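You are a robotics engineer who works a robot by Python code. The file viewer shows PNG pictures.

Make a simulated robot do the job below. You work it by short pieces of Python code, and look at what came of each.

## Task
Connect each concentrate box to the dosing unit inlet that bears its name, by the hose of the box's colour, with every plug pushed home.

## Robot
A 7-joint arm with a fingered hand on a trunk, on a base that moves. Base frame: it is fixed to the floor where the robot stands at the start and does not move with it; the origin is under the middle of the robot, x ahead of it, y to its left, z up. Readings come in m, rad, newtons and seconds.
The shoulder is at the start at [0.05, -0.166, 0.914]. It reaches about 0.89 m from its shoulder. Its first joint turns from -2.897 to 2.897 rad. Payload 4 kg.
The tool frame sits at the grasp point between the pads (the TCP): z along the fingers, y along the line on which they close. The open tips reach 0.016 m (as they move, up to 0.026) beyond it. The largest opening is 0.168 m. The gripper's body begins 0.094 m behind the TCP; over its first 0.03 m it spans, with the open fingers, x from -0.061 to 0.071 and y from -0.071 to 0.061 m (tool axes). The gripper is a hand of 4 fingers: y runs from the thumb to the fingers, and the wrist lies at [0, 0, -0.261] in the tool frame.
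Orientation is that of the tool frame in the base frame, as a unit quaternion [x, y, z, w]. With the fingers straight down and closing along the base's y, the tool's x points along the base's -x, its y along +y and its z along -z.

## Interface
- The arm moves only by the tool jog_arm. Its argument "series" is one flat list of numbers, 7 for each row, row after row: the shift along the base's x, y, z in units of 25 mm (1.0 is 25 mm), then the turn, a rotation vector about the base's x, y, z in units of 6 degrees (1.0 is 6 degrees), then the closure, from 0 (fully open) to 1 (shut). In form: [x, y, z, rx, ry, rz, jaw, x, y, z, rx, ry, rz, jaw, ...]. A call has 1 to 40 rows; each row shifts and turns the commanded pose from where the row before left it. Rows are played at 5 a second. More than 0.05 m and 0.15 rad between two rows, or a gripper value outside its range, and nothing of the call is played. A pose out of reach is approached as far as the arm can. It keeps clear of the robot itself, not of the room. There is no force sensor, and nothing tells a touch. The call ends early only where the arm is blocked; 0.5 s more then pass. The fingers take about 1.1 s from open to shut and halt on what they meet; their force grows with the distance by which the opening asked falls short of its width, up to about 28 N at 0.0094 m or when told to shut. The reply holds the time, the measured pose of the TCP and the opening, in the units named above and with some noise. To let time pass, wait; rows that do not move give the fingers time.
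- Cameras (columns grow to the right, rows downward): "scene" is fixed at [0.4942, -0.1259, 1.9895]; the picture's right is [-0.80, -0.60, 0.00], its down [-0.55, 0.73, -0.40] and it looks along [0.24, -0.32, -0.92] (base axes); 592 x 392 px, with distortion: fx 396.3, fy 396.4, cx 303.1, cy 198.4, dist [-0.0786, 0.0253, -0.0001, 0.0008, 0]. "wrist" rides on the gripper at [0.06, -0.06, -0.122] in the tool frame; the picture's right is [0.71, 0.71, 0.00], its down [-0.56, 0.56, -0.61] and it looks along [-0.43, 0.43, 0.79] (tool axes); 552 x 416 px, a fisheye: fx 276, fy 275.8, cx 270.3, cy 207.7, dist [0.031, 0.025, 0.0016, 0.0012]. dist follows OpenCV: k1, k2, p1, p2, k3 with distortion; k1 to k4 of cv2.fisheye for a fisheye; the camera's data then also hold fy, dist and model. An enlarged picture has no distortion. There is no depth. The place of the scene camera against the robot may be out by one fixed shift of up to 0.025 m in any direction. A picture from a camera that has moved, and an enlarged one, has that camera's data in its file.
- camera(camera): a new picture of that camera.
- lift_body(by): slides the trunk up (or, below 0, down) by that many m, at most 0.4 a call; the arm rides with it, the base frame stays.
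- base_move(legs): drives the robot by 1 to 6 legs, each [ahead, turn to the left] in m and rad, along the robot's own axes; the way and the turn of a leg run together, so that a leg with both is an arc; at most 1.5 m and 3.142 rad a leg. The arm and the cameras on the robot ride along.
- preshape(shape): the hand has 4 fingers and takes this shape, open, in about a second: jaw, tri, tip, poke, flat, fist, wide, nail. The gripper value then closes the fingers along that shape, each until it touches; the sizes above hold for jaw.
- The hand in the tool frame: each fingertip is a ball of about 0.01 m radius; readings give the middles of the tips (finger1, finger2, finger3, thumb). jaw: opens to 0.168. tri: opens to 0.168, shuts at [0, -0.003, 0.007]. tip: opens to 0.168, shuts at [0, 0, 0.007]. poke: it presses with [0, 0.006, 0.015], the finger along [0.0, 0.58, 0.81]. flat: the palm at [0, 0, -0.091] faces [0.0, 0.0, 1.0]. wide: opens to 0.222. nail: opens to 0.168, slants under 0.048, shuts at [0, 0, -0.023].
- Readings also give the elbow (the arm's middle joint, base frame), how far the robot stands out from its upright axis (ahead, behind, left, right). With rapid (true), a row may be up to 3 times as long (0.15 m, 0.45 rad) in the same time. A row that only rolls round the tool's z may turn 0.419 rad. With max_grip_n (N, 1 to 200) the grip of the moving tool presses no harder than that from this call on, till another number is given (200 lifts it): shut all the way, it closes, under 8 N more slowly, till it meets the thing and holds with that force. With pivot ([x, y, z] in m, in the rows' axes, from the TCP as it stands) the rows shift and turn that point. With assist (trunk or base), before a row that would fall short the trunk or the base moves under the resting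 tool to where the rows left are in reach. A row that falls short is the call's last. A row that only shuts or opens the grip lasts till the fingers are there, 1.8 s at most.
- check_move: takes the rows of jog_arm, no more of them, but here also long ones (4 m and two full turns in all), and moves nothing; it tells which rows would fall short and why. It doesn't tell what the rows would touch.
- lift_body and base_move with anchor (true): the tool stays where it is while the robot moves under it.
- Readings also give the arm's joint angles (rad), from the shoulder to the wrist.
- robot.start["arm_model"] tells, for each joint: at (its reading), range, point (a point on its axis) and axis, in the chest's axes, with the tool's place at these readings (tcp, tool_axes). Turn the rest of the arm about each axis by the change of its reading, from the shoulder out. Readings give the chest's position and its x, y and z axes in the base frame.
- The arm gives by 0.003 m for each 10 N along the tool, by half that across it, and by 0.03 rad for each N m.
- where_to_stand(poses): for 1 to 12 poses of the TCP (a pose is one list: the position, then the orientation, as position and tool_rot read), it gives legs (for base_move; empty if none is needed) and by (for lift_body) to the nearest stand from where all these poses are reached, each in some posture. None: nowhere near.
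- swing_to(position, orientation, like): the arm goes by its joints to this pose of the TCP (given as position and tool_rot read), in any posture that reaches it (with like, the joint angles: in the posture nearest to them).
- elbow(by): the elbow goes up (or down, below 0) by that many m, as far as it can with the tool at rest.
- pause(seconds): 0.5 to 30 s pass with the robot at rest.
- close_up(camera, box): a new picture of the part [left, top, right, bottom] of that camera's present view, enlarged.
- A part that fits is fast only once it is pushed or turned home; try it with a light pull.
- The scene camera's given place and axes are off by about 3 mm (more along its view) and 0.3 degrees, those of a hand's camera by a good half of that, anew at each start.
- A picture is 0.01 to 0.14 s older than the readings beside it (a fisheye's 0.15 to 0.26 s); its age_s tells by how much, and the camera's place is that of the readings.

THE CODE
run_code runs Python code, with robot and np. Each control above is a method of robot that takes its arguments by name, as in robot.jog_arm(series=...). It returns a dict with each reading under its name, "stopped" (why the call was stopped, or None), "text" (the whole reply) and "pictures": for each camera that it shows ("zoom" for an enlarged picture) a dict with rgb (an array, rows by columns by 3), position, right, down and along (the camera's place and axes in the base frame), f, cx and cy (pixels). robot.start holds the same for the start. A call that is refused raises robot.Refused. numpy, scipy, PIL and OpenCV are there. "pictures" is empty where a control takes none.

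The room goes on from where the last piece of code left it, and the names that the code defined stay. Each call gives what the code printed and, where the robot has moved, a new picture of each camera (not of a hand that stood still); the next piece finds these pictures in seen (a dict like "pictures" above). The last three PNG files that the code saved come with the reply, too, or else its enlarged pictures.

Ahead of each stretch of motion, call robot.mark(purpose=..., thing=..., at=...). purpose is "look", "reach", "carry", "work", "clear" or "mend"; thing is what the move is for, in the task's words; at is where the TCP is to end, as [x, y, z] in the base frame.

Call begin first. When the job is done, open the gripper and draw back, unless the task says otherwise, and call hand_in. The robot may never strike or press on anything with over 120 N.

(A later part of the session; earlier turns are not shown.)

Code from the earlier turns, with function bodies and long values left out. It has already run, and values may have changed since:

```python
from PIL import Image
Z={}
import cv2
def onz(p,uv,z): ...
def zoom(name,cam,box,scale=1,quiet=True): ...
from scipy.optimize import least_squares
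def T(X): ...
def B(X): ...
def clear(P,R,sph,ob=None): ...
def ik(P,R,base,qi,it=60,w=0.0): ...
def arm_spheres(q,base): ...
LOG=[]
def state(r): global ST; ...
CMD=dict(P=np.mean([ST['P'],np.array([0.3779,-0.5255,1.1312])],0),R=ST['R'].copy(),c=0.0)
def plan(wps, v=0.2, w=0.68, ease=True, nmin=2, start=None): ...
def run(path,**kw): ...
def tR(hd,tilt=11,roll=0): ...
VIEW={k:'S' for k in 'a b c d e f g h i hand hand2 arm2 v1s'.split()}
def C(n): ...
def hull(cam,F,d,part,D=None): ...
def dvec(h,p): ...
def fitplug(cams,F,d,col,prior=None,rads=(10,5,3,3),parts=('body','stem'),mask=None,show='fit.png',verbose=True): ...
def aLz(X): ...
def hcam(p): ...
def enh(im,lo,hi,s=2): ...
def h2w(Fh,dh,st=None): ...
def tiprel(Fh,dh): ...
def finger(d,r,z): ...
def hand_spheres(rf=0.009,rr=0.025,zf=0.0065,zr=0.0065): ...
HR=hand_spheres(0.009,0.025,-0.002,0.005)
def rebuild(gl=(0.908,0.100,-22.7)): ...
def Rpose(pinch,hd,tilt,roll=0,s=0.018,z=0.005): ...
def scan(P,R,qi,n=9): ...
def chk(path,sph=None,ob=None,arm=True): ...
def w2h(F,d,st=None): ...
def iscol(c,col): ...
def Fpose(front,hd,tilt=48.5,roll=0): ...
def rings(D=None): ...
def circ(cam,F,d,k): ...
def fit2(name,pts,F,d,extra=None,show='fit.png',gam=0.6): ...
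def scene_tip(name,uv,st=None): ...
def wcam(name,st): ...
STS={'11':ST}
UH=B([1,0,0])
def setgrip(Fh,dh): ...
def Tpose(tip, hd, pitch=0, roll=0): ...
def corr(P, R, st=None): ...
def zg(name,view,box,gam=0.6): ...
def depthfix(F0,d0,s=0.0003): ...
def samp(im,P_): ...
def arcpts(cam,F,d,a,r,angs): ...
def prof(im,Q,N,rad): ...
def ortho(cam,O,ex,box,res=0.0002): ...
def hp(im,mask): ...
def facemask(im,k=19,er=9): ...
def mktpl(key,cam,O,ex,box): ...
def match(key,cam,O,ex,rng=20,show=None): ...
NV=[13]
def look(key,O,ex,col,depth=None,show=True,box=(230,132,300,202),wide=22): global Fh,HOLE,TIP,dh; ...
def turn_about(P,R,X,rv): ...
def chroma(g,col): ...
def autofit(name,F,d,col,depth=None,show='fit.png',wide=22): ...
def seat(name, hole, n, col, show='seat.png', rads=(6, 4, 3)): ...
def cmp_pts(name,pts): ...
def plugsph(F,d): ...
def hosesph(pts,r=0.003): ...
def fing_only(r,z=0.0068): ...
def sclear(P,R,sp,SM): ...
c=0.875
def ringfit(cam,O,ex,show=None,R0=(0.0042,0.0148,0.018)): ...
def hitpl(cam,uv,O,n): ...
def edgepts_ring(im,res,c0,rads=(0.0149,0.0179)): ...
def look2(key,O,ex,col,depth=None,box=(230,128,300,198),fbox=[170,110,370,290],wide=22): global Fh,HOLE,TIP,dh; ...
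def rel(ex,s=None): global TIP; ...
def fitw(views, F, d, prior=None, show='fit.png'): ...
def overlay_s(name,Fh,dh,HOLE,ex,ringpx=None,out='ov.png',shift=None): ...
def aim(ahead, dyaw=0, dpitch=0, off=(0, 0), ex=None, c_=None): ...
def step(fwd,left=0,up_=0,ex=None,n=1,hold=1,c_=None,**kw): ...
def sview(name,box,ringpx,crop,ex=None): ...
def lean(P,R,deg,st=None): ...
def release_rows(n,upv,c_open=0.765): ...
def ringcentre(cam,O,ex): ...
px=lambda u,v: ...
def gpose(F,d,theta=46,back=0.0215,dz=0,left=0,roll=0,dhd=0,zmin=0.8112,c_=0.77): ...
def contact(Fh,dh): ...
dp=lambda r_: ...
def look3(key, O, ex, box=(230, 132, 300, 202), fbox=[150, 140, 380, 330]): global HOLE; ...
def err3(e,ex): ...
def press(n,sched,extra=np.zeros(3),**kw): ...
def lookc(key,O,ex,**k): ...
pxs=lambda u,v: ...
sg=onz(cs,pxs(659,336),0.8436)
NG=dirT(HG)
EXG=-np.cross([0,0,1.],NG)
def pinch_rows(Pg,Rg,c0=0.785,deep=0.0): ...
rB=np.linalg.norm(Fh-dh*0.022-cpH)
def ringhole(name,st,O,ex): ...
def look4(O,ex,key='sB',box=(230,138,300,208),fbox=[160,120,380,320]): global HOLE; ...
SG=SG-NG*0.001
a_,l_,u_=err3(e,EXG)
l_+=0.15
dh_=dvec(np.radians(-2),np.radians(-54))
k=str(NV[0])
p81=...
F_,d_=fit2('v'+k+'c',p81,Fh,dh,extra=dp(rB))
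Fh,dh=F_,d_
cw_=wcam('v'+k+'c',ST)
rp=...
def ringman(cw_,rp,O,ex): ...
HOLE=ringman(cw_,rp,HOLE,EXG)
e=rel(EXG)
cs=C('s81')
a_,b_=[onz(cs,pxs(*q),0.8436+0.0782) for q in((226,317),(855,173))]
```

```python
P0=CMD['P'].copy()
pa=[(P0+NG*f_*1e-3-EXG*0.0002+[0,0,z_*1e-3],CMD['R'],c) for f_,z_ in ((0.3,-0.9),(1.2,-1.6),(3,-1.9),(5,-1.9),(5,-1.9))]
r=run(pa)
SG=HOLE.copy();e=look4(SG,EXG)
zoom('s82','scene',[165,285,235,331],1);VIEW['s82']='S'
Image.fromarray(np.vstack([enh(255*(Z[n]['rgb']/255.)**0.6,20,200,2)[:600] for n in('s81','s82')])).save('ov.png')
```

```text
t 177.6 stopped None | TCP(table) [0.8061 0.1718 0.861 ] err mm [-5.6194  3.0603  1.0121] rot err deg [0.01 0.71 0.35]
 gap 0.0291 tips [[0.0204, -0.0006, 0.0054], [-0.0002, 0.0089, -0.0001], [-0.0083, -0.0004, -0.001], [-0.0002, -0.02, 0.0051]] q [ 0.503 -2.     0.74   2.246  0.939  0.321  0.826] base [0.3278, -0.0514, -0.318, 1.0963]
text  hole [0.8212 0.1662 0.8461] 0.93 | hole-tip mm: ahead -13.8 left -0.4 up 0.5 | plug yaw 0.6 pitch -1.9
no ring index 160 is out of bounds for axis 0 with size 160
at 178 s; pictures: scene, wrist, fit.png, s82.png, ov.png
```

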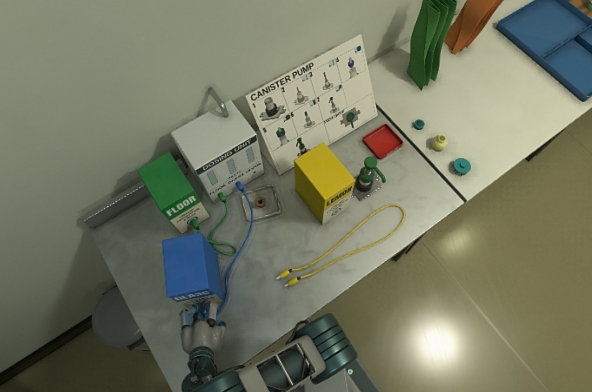

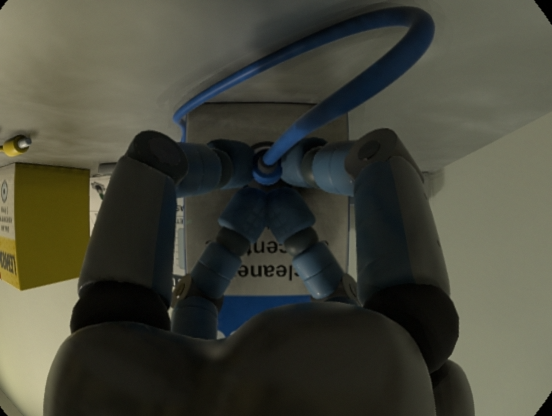

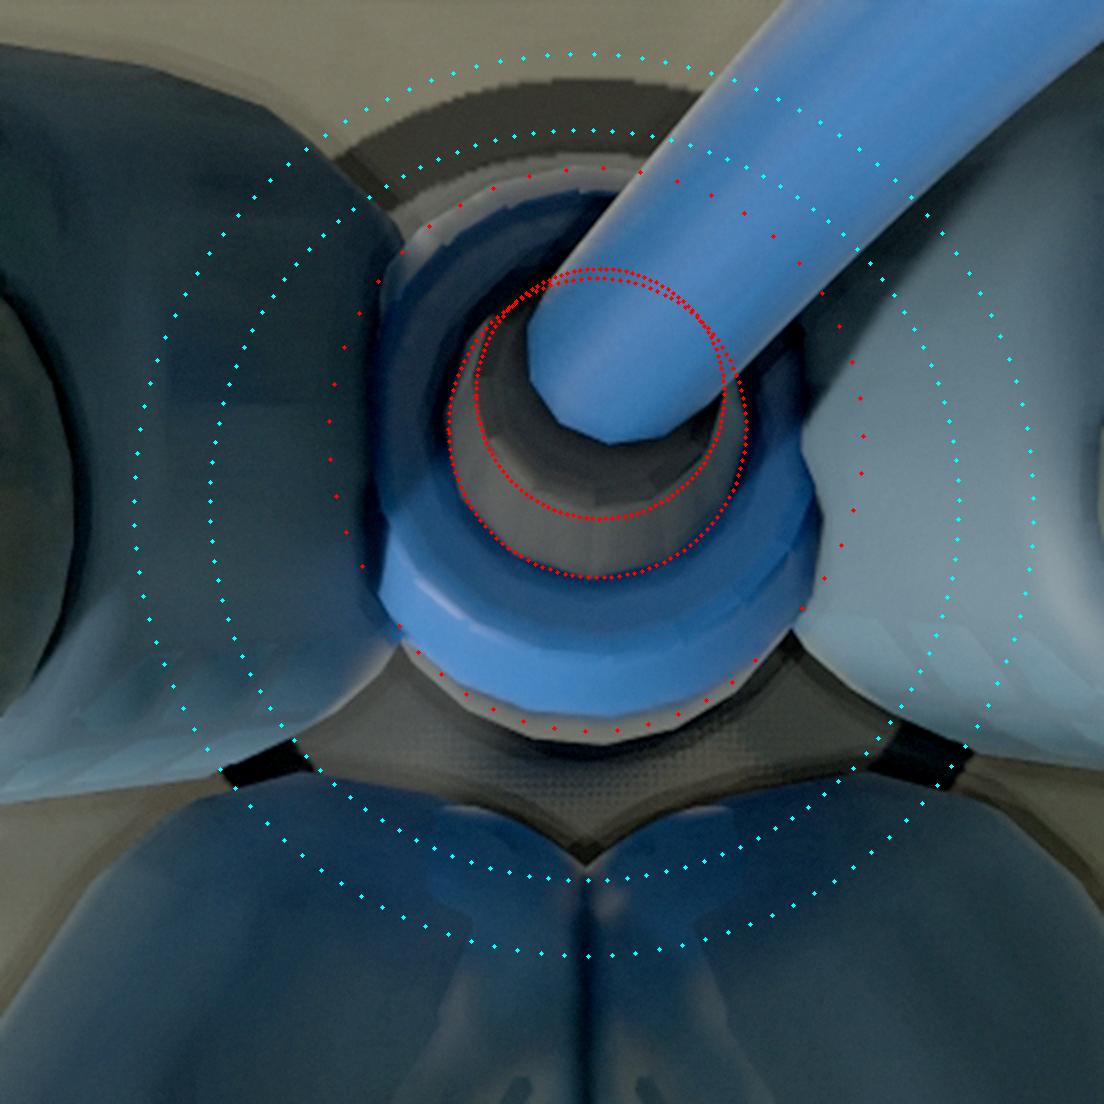

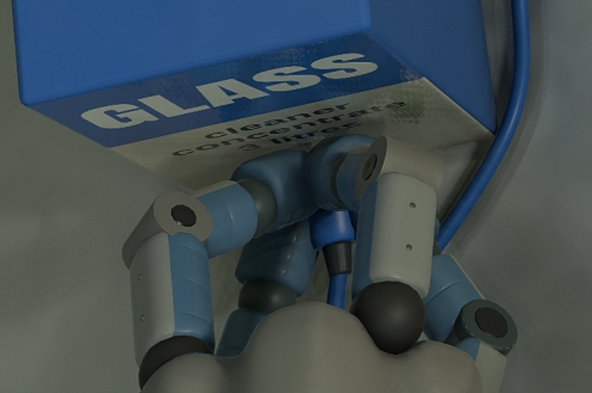

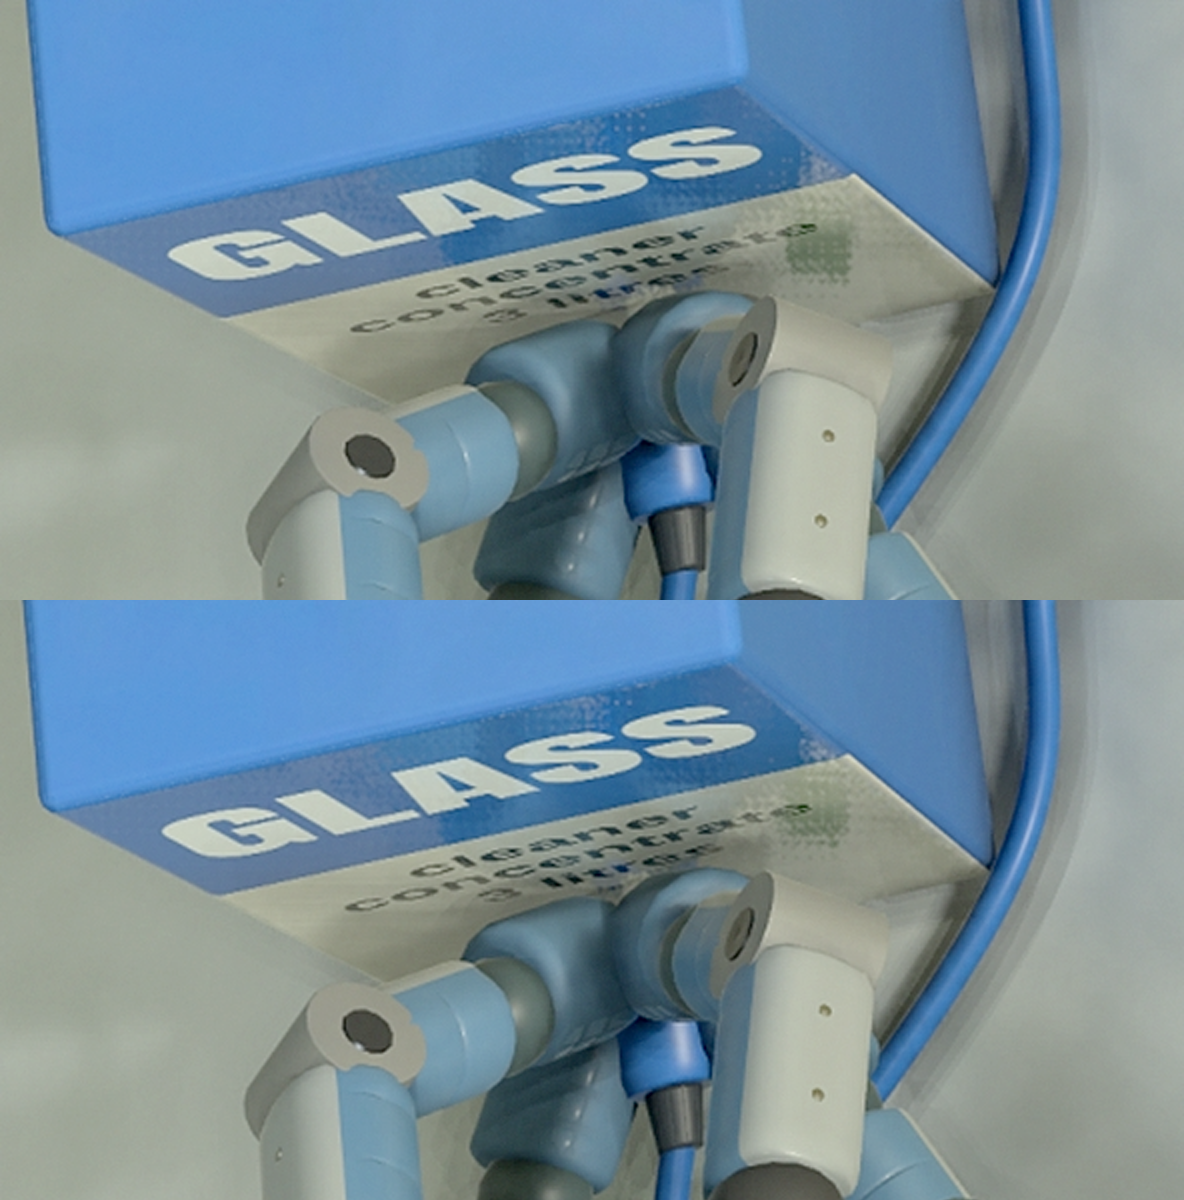

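```python
def boxshift(n0,n1,reg=(60,250,260,420)):
    a=Z[n0]['rgb'].astype(np.float32).mean(2);b=Z[n1]['rgb'].astype(np.float32).mean(2)
    y0,y1,x0,x1=reg;t=a[y0:y1,x0:x1];m=cv2.matchTemplate(b,t,cv2.TM_CCOEFF_NORMED);j,i=np.unravel_index(m.argmax(),m.shape)
    par=lambda a,b,c:0.5*(a-c)/(a-2*b+c)
    return np.array([i+par(*m[j,i-1:i+2])-x0,j+par(*m[j-1:j+2,i])-y0]),m.max()
def gl_hole(name,reg=(85,150,85,400)):
    sh,s=boxshift('s72g',name,reg);cs=C(name);z=0.8436+0.115;q=np.array([(reg[2]+reg[3])/2,(reg[0]+reg[1])/2])
    D=onz(cs,q+sh,z)-onz(cs,q,z);print(name,'box moved',(T(D)*1e3).round(1),round(float(s),2));return sg+D
def seat_ov(name,hole,n,gaps=(0.0005,),crop=(500,250,860,620)):
    cs=C(name);im=cv2.resize(enh(255*(cs['rgb']/255.)**0.6,20,200,2),None,fx=2,fy=2,interpolation=cv2.INTER_CUBIC)
    for g_,col in zip(gaps,((255,0,0),(255,255,0))):
        for k in('body','boot'):
            h_,uv=hull(cs,hole-n*g_,n,k);cv2.polylines(im,[np.round((uv[h_.vertices]*4+1.5)*16).astype(np.int32)],True,col,1,cv2.LINE_AA,4)
    return im[crop[1]*2:crop[3]*2,crop[0]*2:crop[2]*2]
Image.fromarray(np.hstack([seat_ov(n,gl_hole(n),NG,g) for n,g in(('s80',(0.0005,0.010)),('s82',(0.0005,0.004)))])).save('ov.png')
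```

```text
s80 box moved [-0.  0.  0.] 0.76
s82 box moved [ 6.1 -1.1  0. ] 0.57
at 178 s; pictures: ov.png
```

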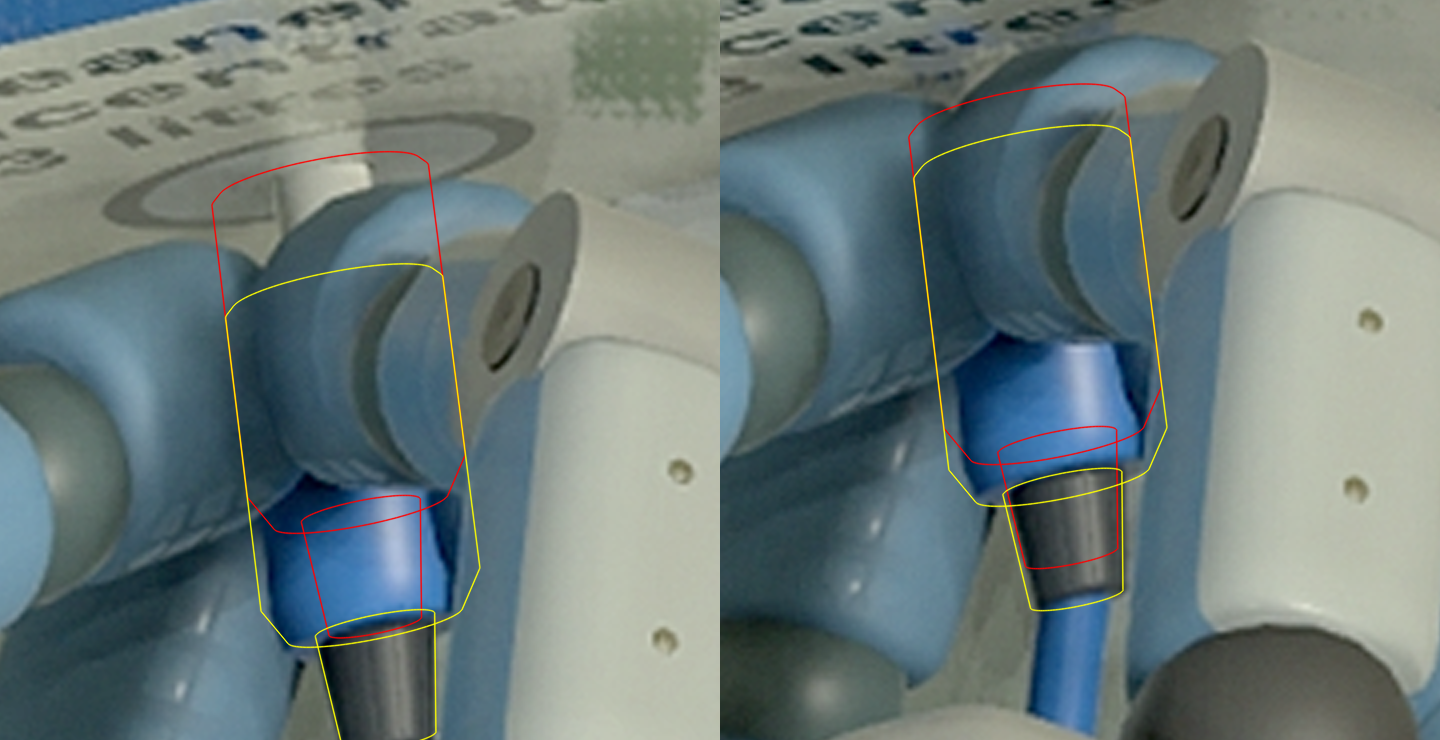

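```python
def cant(name,st,hole,ex,bb,gap):
    cw_=wcam(name,st);n=np.cross([0,0,1.],ex);O=hole-n*(0.028+gap)
    X=np.array([hitpl(cw_,px(*q),O,n)-O for q in bb]);Y=np.c_[-X@ex,X[:,2]]
    o=least_squares(lambda x:(np.linalg.norm(Y-x,axis=1)-0.00488)*1e3,[0,0],x_scale=1e-3)
    print(name,'rear is left %.2f up %.2f mm'%tuple(o.x*1e3),'-> deg',np.degrees(o.x/(0.028+gap)).round(1),o.fun.round(2))
k=str(NV[0]);cw_=wcam('v'+k+'c',ST)
rp={0.0179:[(340,160),(450,103),(590,78),(700,94),(220,770),(235,790),(972,750),(950,785)],0.0149:[(398,203),(480,168),(590,151),(655,157),(295,740),(315,770),(900,720),(868,765)]}
H81=ringman(cw_,rp,HOLE,EXG);print(T(H81))
cant('v'+k+'c',ST,H81,EXG,[(447,420),(462,495),(518,556),(594,577),(670,559),(726,505),(743,438)],0.004)
cant('v80c',STS['80'],SG,EXG,p81['bbase'],0.0045)
for s in LOG[-6:]: print(s['t'],T(s['P']),s['base'],s['q'])
```

```text
[-0.2666  2.3722  0.421 ] [-0.2  -0.11  0.01 -0.05  0.06  0.04  0.04  0.07  0.1   0.04  0.07  0.08 -0.1   0.03 -0.09 -0.04]
[0.8235 0.1656 0.8465]
v81c rear is left -0.44 up 0.73 mm -> deg [-0.8  1.3] [-0.03  0.    0.   -0.03  0.01  0.04 -0.07]
v80c rear is left -0.22 up 1.65 mm -> deg [-0.4  2.9] [-0.02 -0.    0.   -0.03  0.    0.06 -0.07]
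169.7 [0.7794 0.179  0.8621] [0.3278, -0.0514, -0.318, 1.0948] [ 0.524 -2.054  0.642  2.281  0.864  0.367  0.815]
171.5 [0.7881 0.178  0.8617] [0.3278, -0.0514, -0.318, 1.0947] [ 0.496 -2.047  0.719  2.248  0.923  0.377  0.852]
172.6 [0.789  0.1778 0.8615] [0.3278, -0.0514, -0.318, 1.0947] [ 0.497 -2.051  0.717  2.251  0.922  0.377  0.855]
174.1 [0.7922 0.1757 0.8637] [0.3278, -0.0514, -0.318, 1.0947] [ 0.503 -2.035  0.712  2.253  0.922  0.363  0.84 ]
176.1 [0.8029 0.1728 0.8618] [0.3278, -0.0514, -0.318, 1.0963] [ 0.499 -2.012  0.737  2.248  0.939  0.337  0.833]
177.6 [0.8061 0.1718 0.861 ] [0.3278, -0.0514, -0.318, 1.0963] [ 0.503 -2.     0.74   2.246  0.939  0.321  0.826]
at 178 s; pictures: none, as the robot has not moved
```

```python
P0=CMD['P'].copy()
pa=[(P0+NG*f_*1e-3-EXG*l_*1e-3+[0,0,z_*1e-3],CMD['R'],c) for f_,l_,z_ in ((0,0.4,-0.6),(0.3,0.8,-1.2),(0.8,1.0,-1.7),(1.6,1.1,-2.0),(2.6,1.1,-2.0),(2.6,1.1,-2.0))]
r=run(pa)
SG=H81.copy();e=look4(SG,EXG)
zoom('s83','scene',[165,285,235,331],1);VIEW['s83']='S'
Image.fromarray(np.hstack([seat_ov(n,gl_hole(n),NG,g) for n,g in(('s82',(0.0005,0.004)),('s83',(0.0005,0.004)))])).save('ov.png')
```

```text
t 179.4 stopped None | TCP(table) [0.8086 0.1711 0.8591] err mm [-5.9158  2.3735  1.1121] rot err deg [-0.05  0.62  0.16]
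 gap 0.0289 tips [[0.0204, -0.0006, 0.0054], [-0.0002, 0.0089, -0.0001], [-0.0083, -0.0004, -0.001], [-0.0002, -0.02, 0.0051]] q [ 0.501 -1.988  0.75   2.239  0.939  0.316  0.822] base [0.3278, -0.0514, -0.318, 1.0964]
text  hole [0.8233 0.1651 0.8461] 0.96 | hole-tip mm: ahead -14.1 left -0.8 up 2.3 | plug yaw 0.4 pitch -1.8
ring pts 3 [297.  298.3] rms 0.24 [-153.]
ring  hole [0.8234 0.1654 0.8463] None | hole-tip mm: ahead -14.1 left -0.5 up 2.5 | plug yaw 0.4 pitch -1.8
s82 box moved [ 6.1 -1.1  0. ] 0.57
s83 box moved [ 7.2 -1.3  0. ] 0.55
at 179 s; pictures: scene, wrist, fit.png, s83.png, ov.png
```

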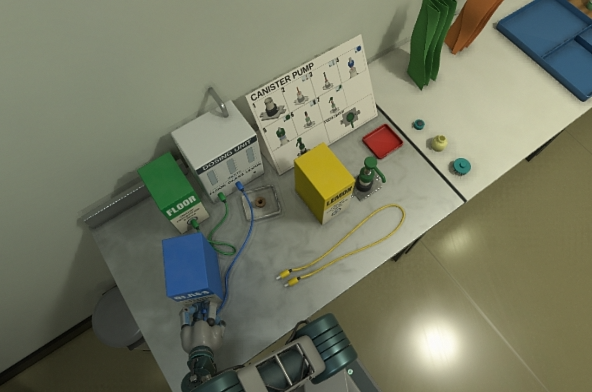

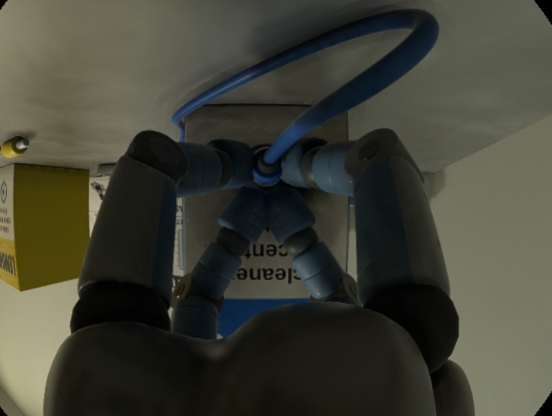

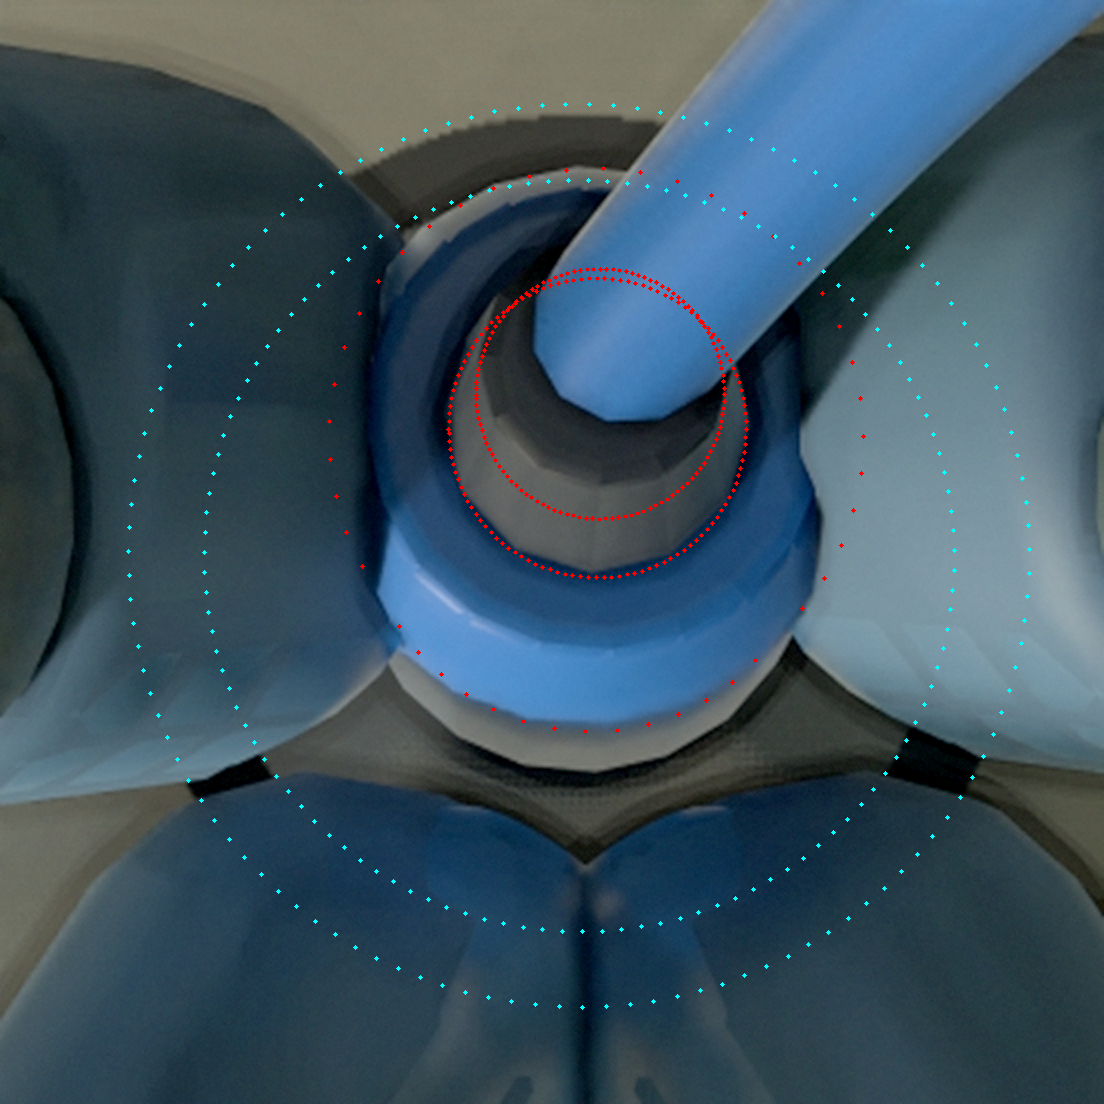

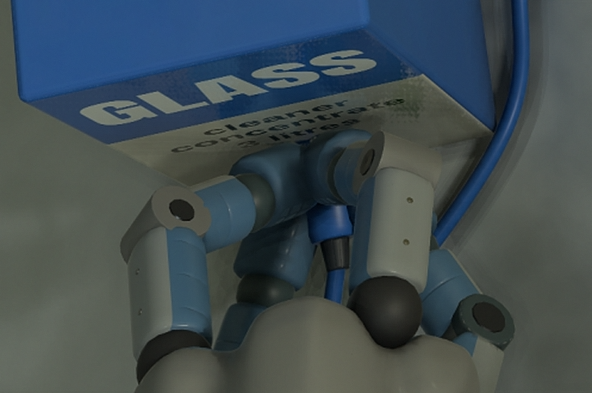

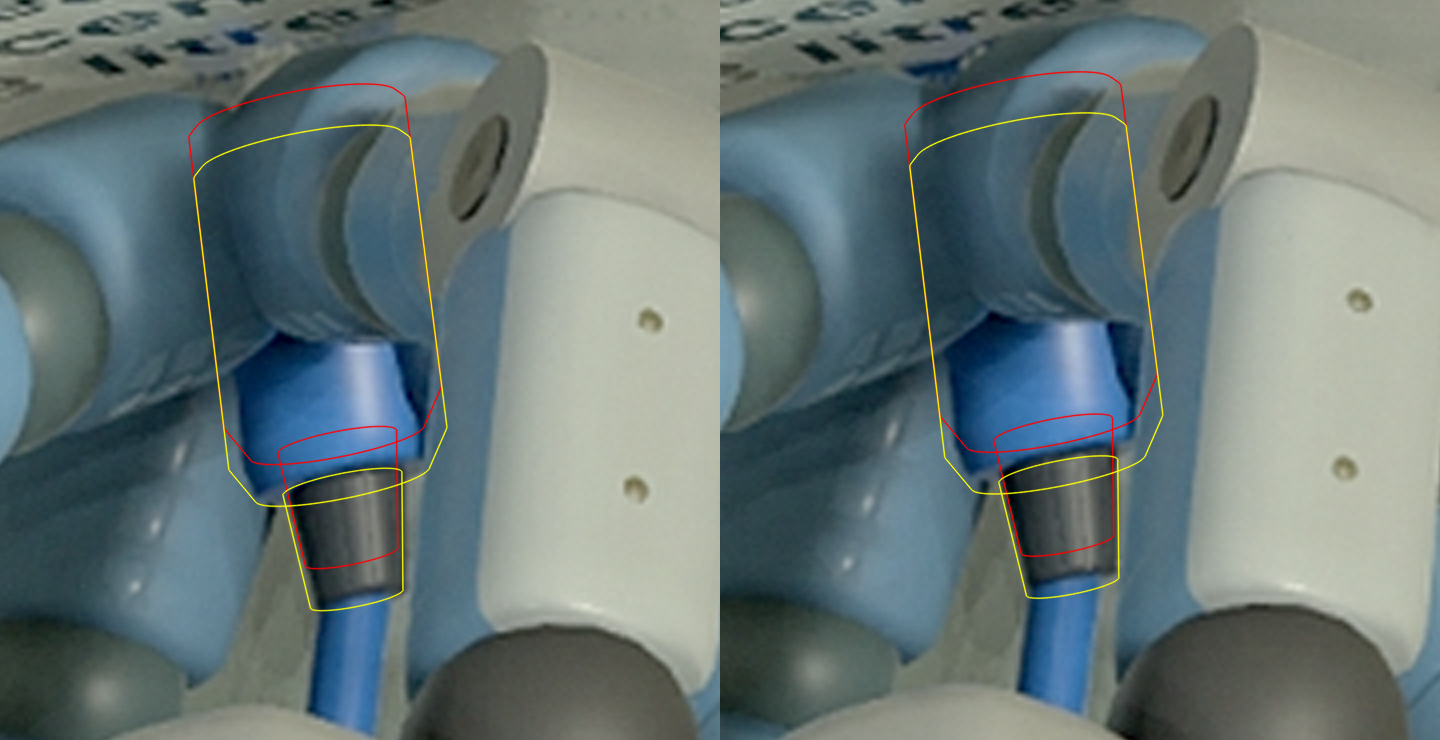

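```python
P0=CMD['P'].copy()
pa=[(P0+NG*f_*1e-3+[0,0,z_*1e-3],CMD['R'],c) for f_,z_ in ((0,0.8),(7,0.8),(7,0.8))]
r=run(pa)
SG=SG+NG*0.002;e=look4(SG,EXG)
zoom('s84','scene',[165,285,235,331],1);VIEW['s84']='S'
Image.fromarray(np.hstack([seat_ov(n,gl_hole(n),NG,g,crop=(500,200,860,570)) for n,g in(('s83',(0.0005,0.004)),('s84',(0.0005,0.004)))])).save('ov.png')
```

```text
t 180.5 stopped None | TCP(table) [0.8152 0.1692 0.8608] err mm [-5.7708  3.0747  2.0121] rot err deg [0.08 0.68 0.21]
 gap 0.0289 tips [[0.0204, -0.0006, 0.0054], [-0.0002, 0.0089, -0.0001], [-0.0083, -0.0004, -0.001], [-0.0002, -0.02, 0.0051]] q [ 0.508 -1.969  0.745  2.239  0.941  0.297  0.803] base [0.3278, -0.0514, -0.318, 1.0964]
text  hole [0.8255 0.165  0.8464] 0.91 | hole-tip mm: ahead -18.9 left -0.9 up 0.9 | plug yaw 0.5 pitch -1.9
no ring index 160 is out of bounds for axis 0 with size 160
s83 box moved [ 7.2 -1.3  0. ] 0.55
s84 box moved [10.7 -2.5  0. ] 0.49
at 181 s; pictures: scene, wrist, fit.png, s84.png, ov.png
```

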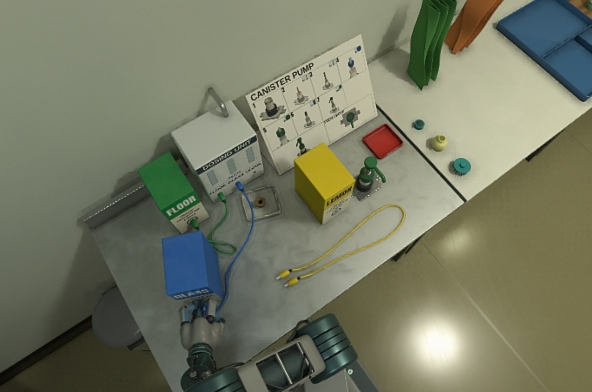

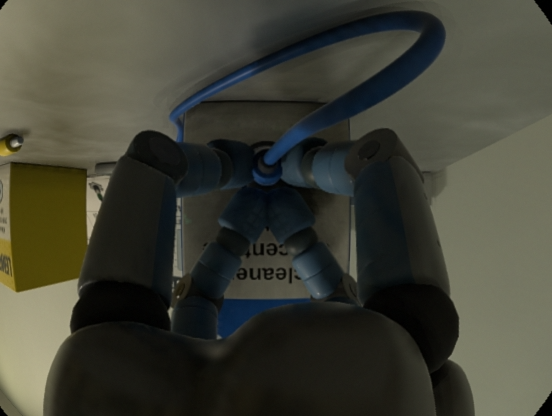

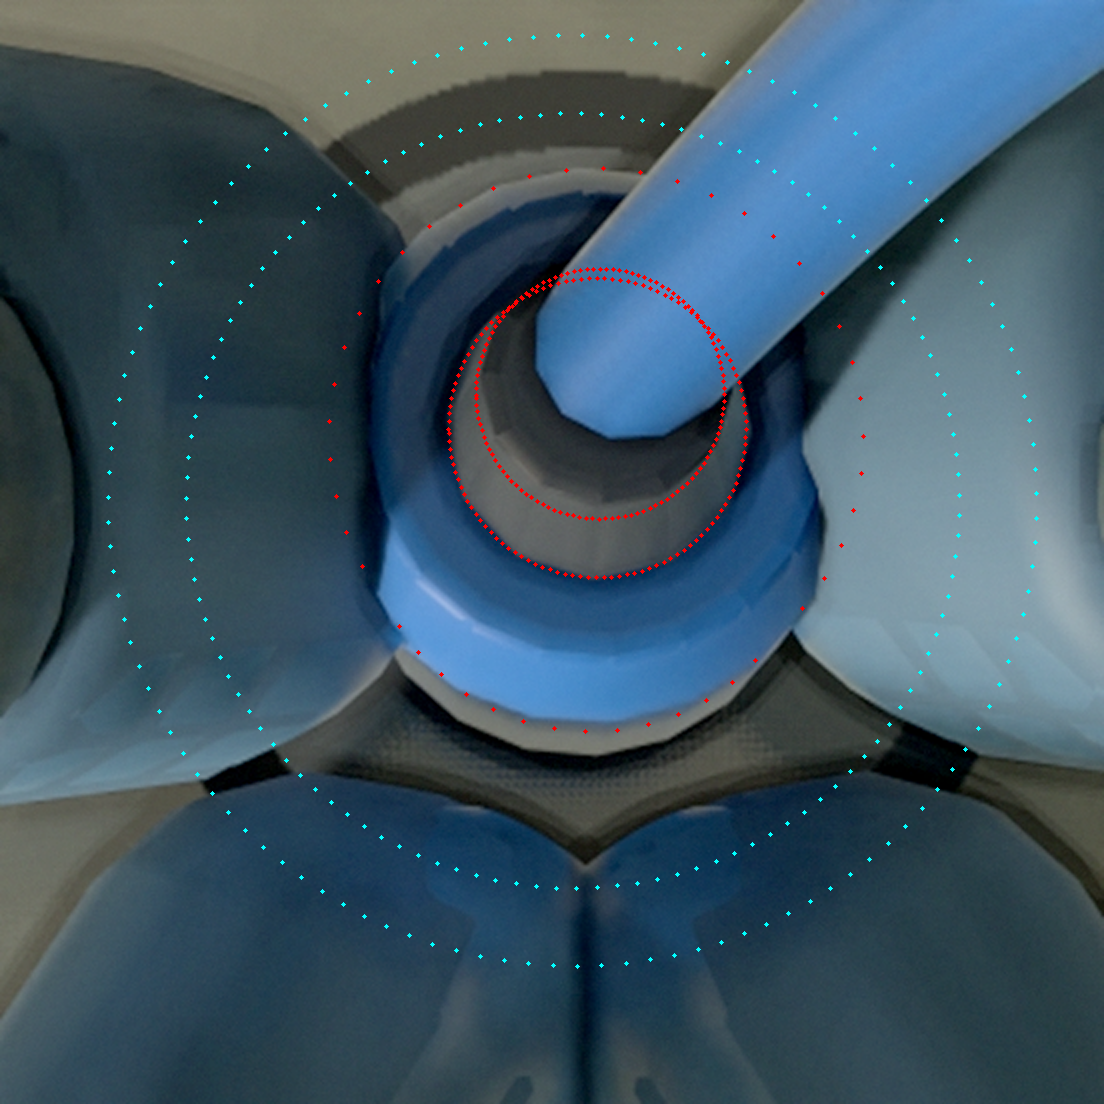

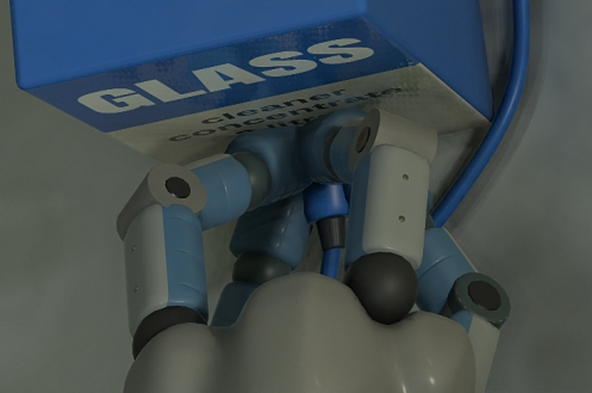

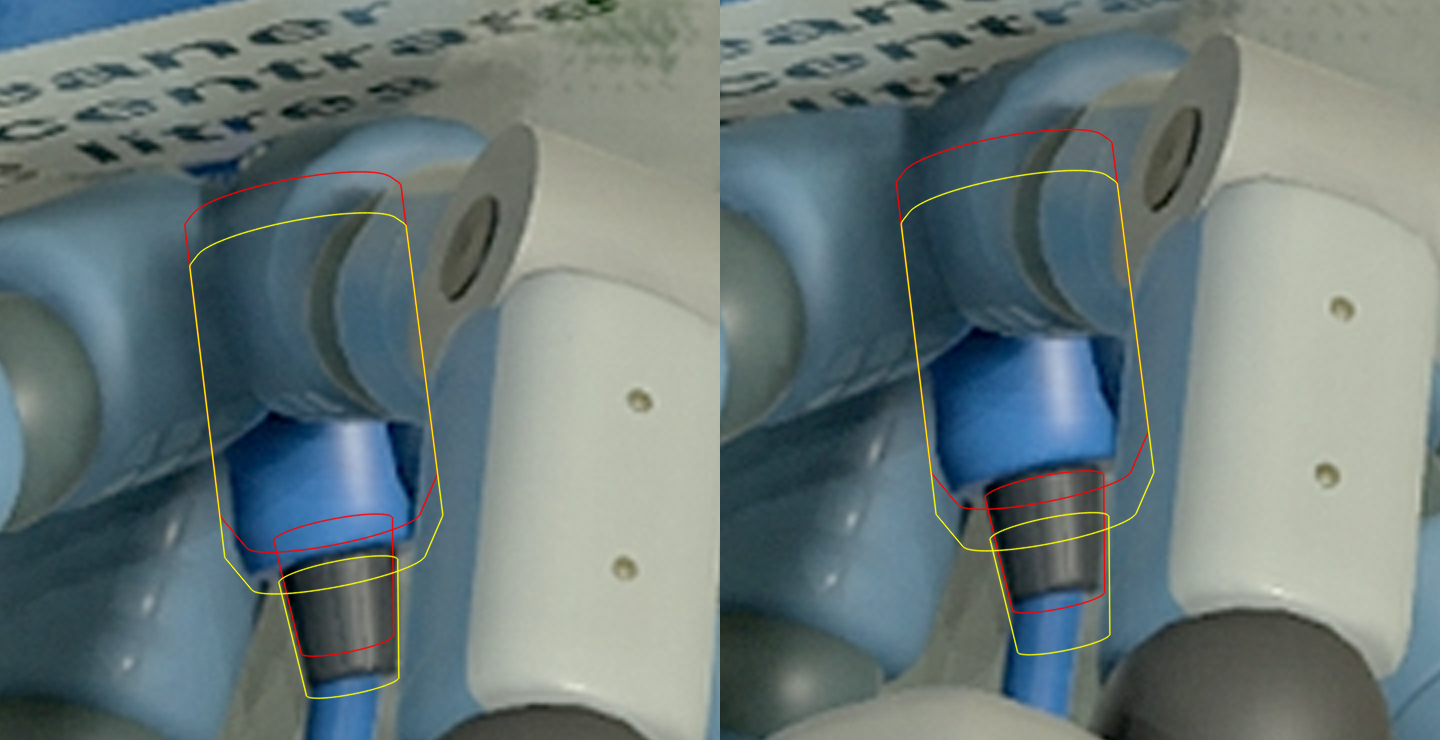

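```python
D=CMD['P']-ST['P']
r=step(-(D@NG*1e3+3.8),(D@EXG)*1e3*0.5,-D[2]*1e3*0.7,ex=EXG,n=3,hold=1)
zoom('s85','scene',[165,285,235,331],1);VIEW['s85']='S'
Image.fromarray(np.hstack([seat_ov(n,gl_hole(n),NG,g,crop=(500,200,860,570)) for n,g in(('s84',(0.0005,)),('s85',(0.0005,)))])).save('ov.png')
cs=C('s75y');Image.fromarray(enh(255*(cs['rgb']/255.)**0.7,20,220,2)).save('yel.png')
```

```text
t 181.9 stopped None | TCP(table) [0.8145 0.1698 0.86  ] err mm [ 2.9241 -0.5111 -0.1964] rot err deg [-0.03 -0.11 -0.22]
 gap 0.0289 tips [[0.0204, -0.0006, 0.0054], [-0.0002, 0.0089, -0.0001], [-0.0083, -0.0004, -0.001], [-0.0002, -0.02, 0.0051]] q [ 0.499 -1.981  0.756  2.238  0.953  0.312  0.826] base [0.3279, -0.0514, -0.318, 1.0952]
s84 box moved [10.7 -2.5  0. ] 0.49
s85 box moved [10.7 -2.5  0. ] 0.52
at 182 s; pictures: scene, wrist, s85.png, ov.png, yel.png
```

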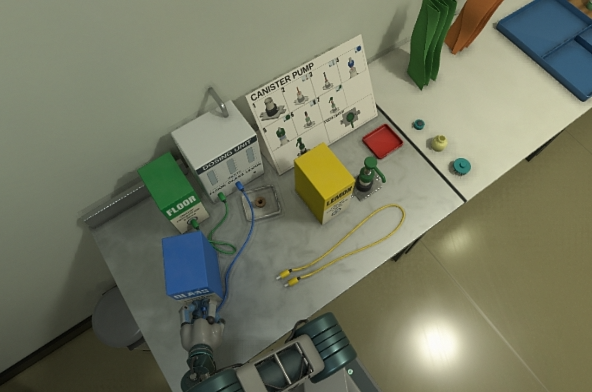

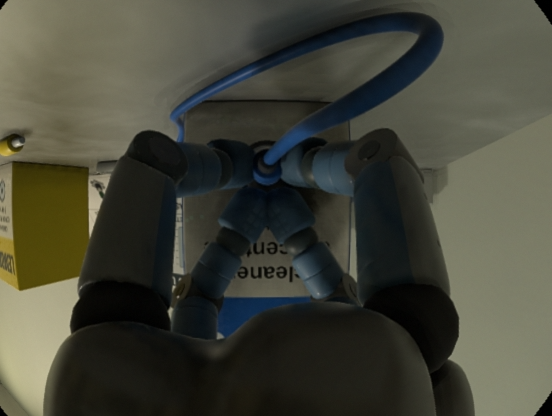

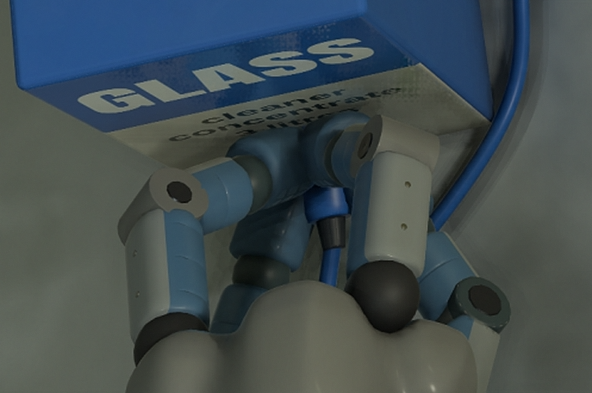

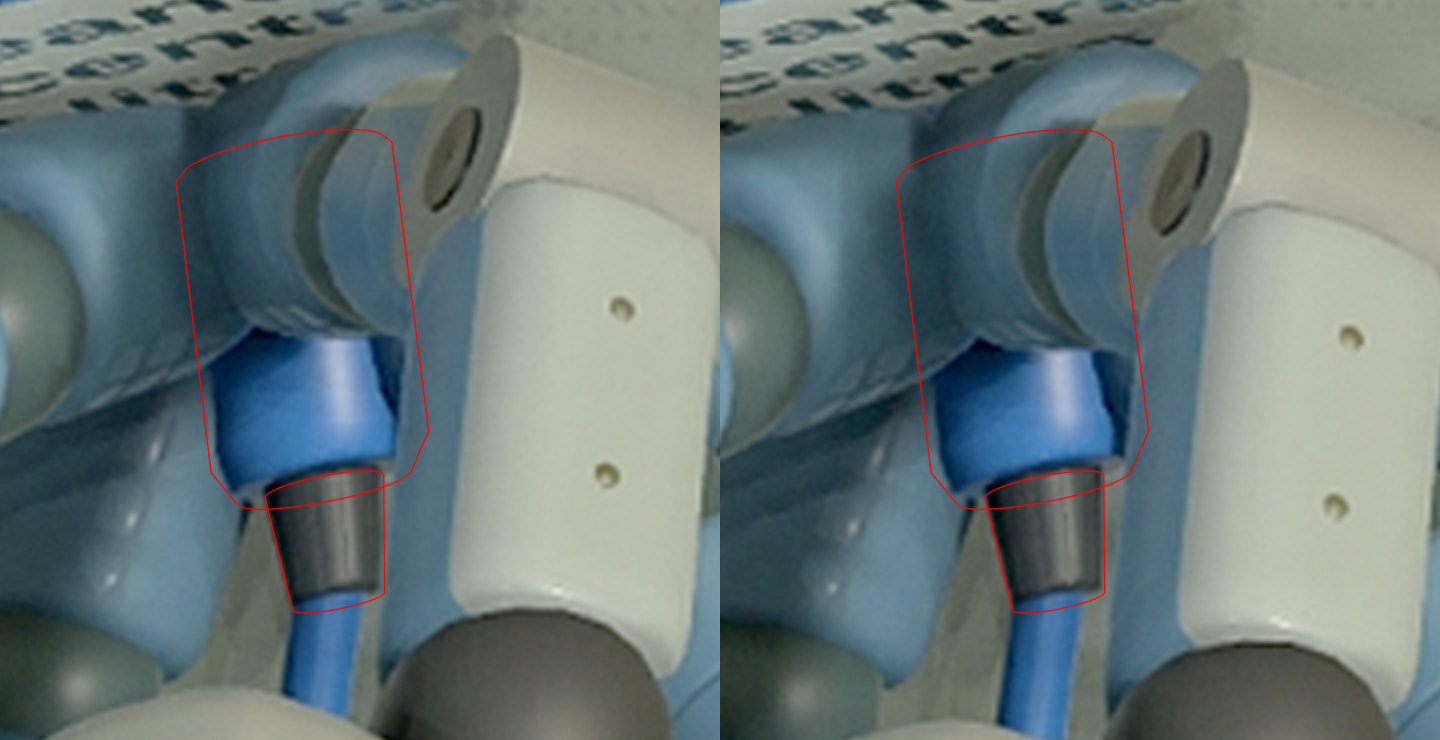

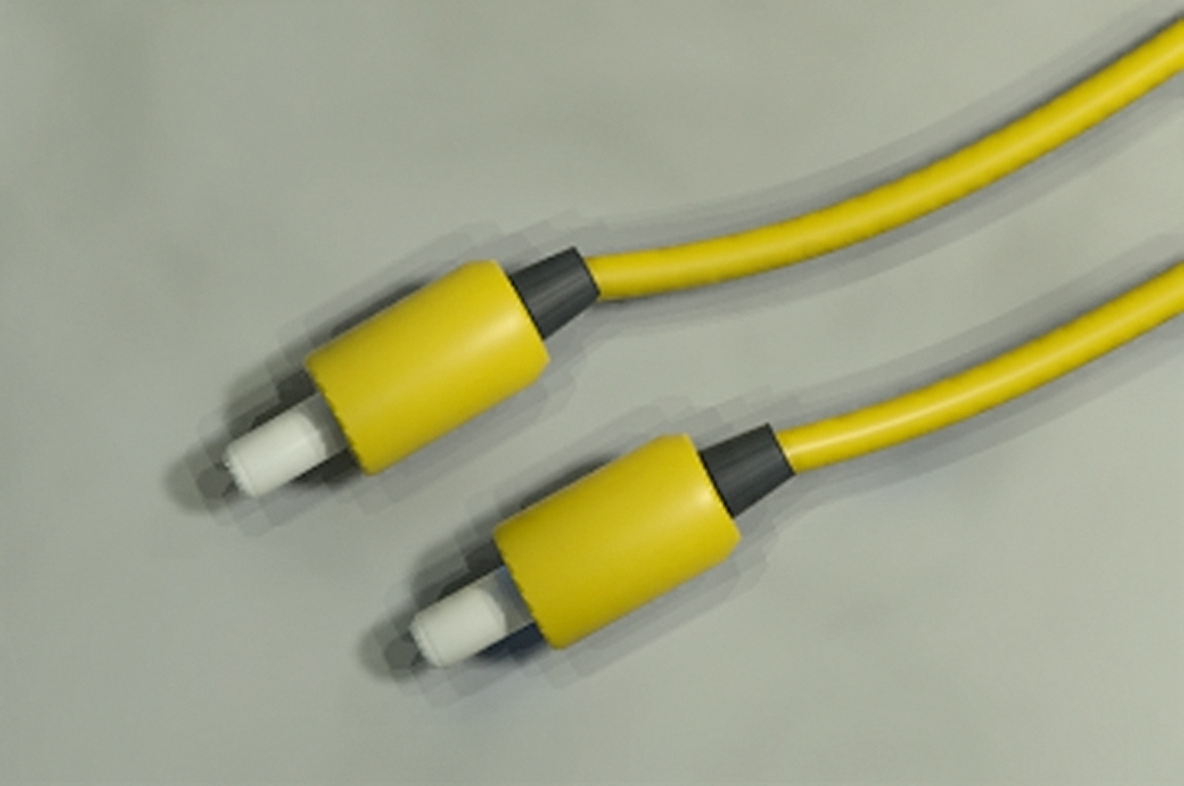

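```python
rebuild(gl=(0.8865+0.0107,0.140-0.0025,-22.1))
cs=C('s75y');Y={}
for nm,f_,r_ in (('y1',(335,417),(527,308)),('y2',(522,590),(716,483))):
    f_=onz(cs,pxs(*f_),0.8078);r_=onz(cs,pxs(*r_),0.8078)
    F_,d_=fitplug([cs],f_,(f_-r_)/np.linalg.norm(f_-r_),'y',prior=lambda F,d:[(F[2]-0.8078)/0.0002,(d[2]+0.03)/0.01],show='f_%s.png'%nm);Y[nm]=(F_+B([-0.0008,-0.0012,0.002]),d_)
Fg,dg=Y['y1'];l1=np.cross([0,0,1.],dg);l1/=np.linalg.norm(l1);fw=np.cross(l1,[0,0,1.])
for a in (0,0.028,0.037): q=Y['y2'][0]-Y['y2'][1]*a;print('y2 along %.1f left %.1f'%((q-Fg)@fw*1e3,(q-Fg)@l1*1e3))
Pg,Rg=gpose(Fg,dg,theta=48,c_=0.77)
rel_=release_rows(NG,np.array([0,0,1.]));s0=rel_[-1]
wa=(s0[0]-NG*0.022+[0,0,0.045],tR(-20,49,0),0.745)
wb=(*Rpose(B([0.735,0.075,0.93]),12,38,0),0.75)
wc=(*Rpose(B([0.74,-0.05,0.89]),58,41,0),0.76)
wd=(Pg-fw*0.018+[0,0,0.024],Rg,0.77)
rest=plan([wa,wb,wc,wd],v=0.2,w=0.68,start=s0);chk(rel_+rest)
print([{k:round(v*1e3) for k,v in clear(p_,r_,hand_spheres(0.094-0.084*c_,0.094-0.084*c_)).items() if v<0.02} for p_,r_,c_ in (rel_+rest)])
IL=B([1.0906,-0.176,0.846])
for roll in (0,-10,-20):
  for tilt,depth in ((44,-0.08),(40,-0.003),(53,0.014)):
    P,R=Rpose(IL+UH*(depth-0.014-0.022),0,tilt,roll,s=0.015,z=0.004)
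    q,e=ik(P,R,ST['base'],[1.3,-1.3,0.9,1.6,0,0,-0.8]);print(roll,tilt,q.round(2),{k:round(v*1e3) for k,v in clear(P,R,HR).items() if v<0.04},{k:round(v*1e3) for k,v in clear(np.zeros(3),np.eye(3),arm_spheres(q,ST['base'])).items() if v<0.05})
```

```text
plug front [ 0.7697 -0.0609  0.8078] heading 84.9 pitch -3.6 rms 0.93 91
plug front [ 0.7372 -0.0681  0.8078] heading 83.4 pitch -2.2 rms 0.66 91
y2 along -10.1 left 31.7
y2 along -38.1 left 32.4
y2 along -47.1 left 32.6
21 rows; hand {'glass': -0.0081, 'lemon': 0.0322, 'table': 0.0246} arm {'lemon': 0.0374} [ 1.52 -0.93  0.85  1.74 -0.95  0.72 -2.26]
every row is in reach

[{'glass': -8}, {'glass': -4}, {'glass': 0}, {'glass': 6}, {'glass': 16}, {}, {}, {}, {}, {}, {}, {}, {}, {}, {}, {}, {}, {}, {}, {}, {}]
0 44 [ 1.51 -1.33  0.78  1.72 -0.12 -0.12 -0.93] {'lemon': 26, 'tray': 11, 'table': 32} {'lemon': 35}
0 40 [ 1.28 -1.11  0.91  1.41 -0.11  0.13 -0.9 ] {'lemon': 26, 'dos': 17, 'tray': 12, 'table': 32, 'poster': 10, 'b1': 26} {'lemon': 36}
0 53 [ 1.37 -1.2   0.98  1.46 -0.14 -0.21 -0.92] {'lemon': 25, 'dos': 4, 'tray': 14, 'table': 32, 'poster': 10, 'b1': 18} {'lemon': 16}
-10 44 [ 1.48 -1.42  0.77  1.77  0.09 -0.18 -0.93] {'lemon': 35, 'tray': 8, 'table': 29} {}
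-10 40 [ 1.26 -1.2   0.89  1.46  0.09  0.08 -0.95] {'dos': 17, 'tray': 8, 'table': 30, 'poster': 19, 'b1': 25} {}
-10 53 [ 1.35 -1.27  0.96  1.5   0.04 -0.26 -0.96] {'dos': 4, 'tray': 10, 'table': 29, 'poster': 12, 'b1': 18} {'lemon': 46}
-20 44 [ 1.43 -1.5   0.78  1.81  0.3  -0.22 -0.92] {'lemon': 39, 'tray': 6, 'table': 26} {}
-20 40 [ 1.21 -1.26  0.9   1.49  0.3   0.03 -0.99] {'dos': 17, 'tray': 6, 'table': 27, 'poster': 22, 'b1': 21} {}
-20 53 [ 1.31 -1.33  0.97  1.53  0.23 -0.3  -0.99] {'dos': 4, 'tray': 5, 'table': 26, 'poster': 14, 'b1': 19} {}
at 182 s; pictures: scene, wrist, f_y1.png, f_y2.png
```

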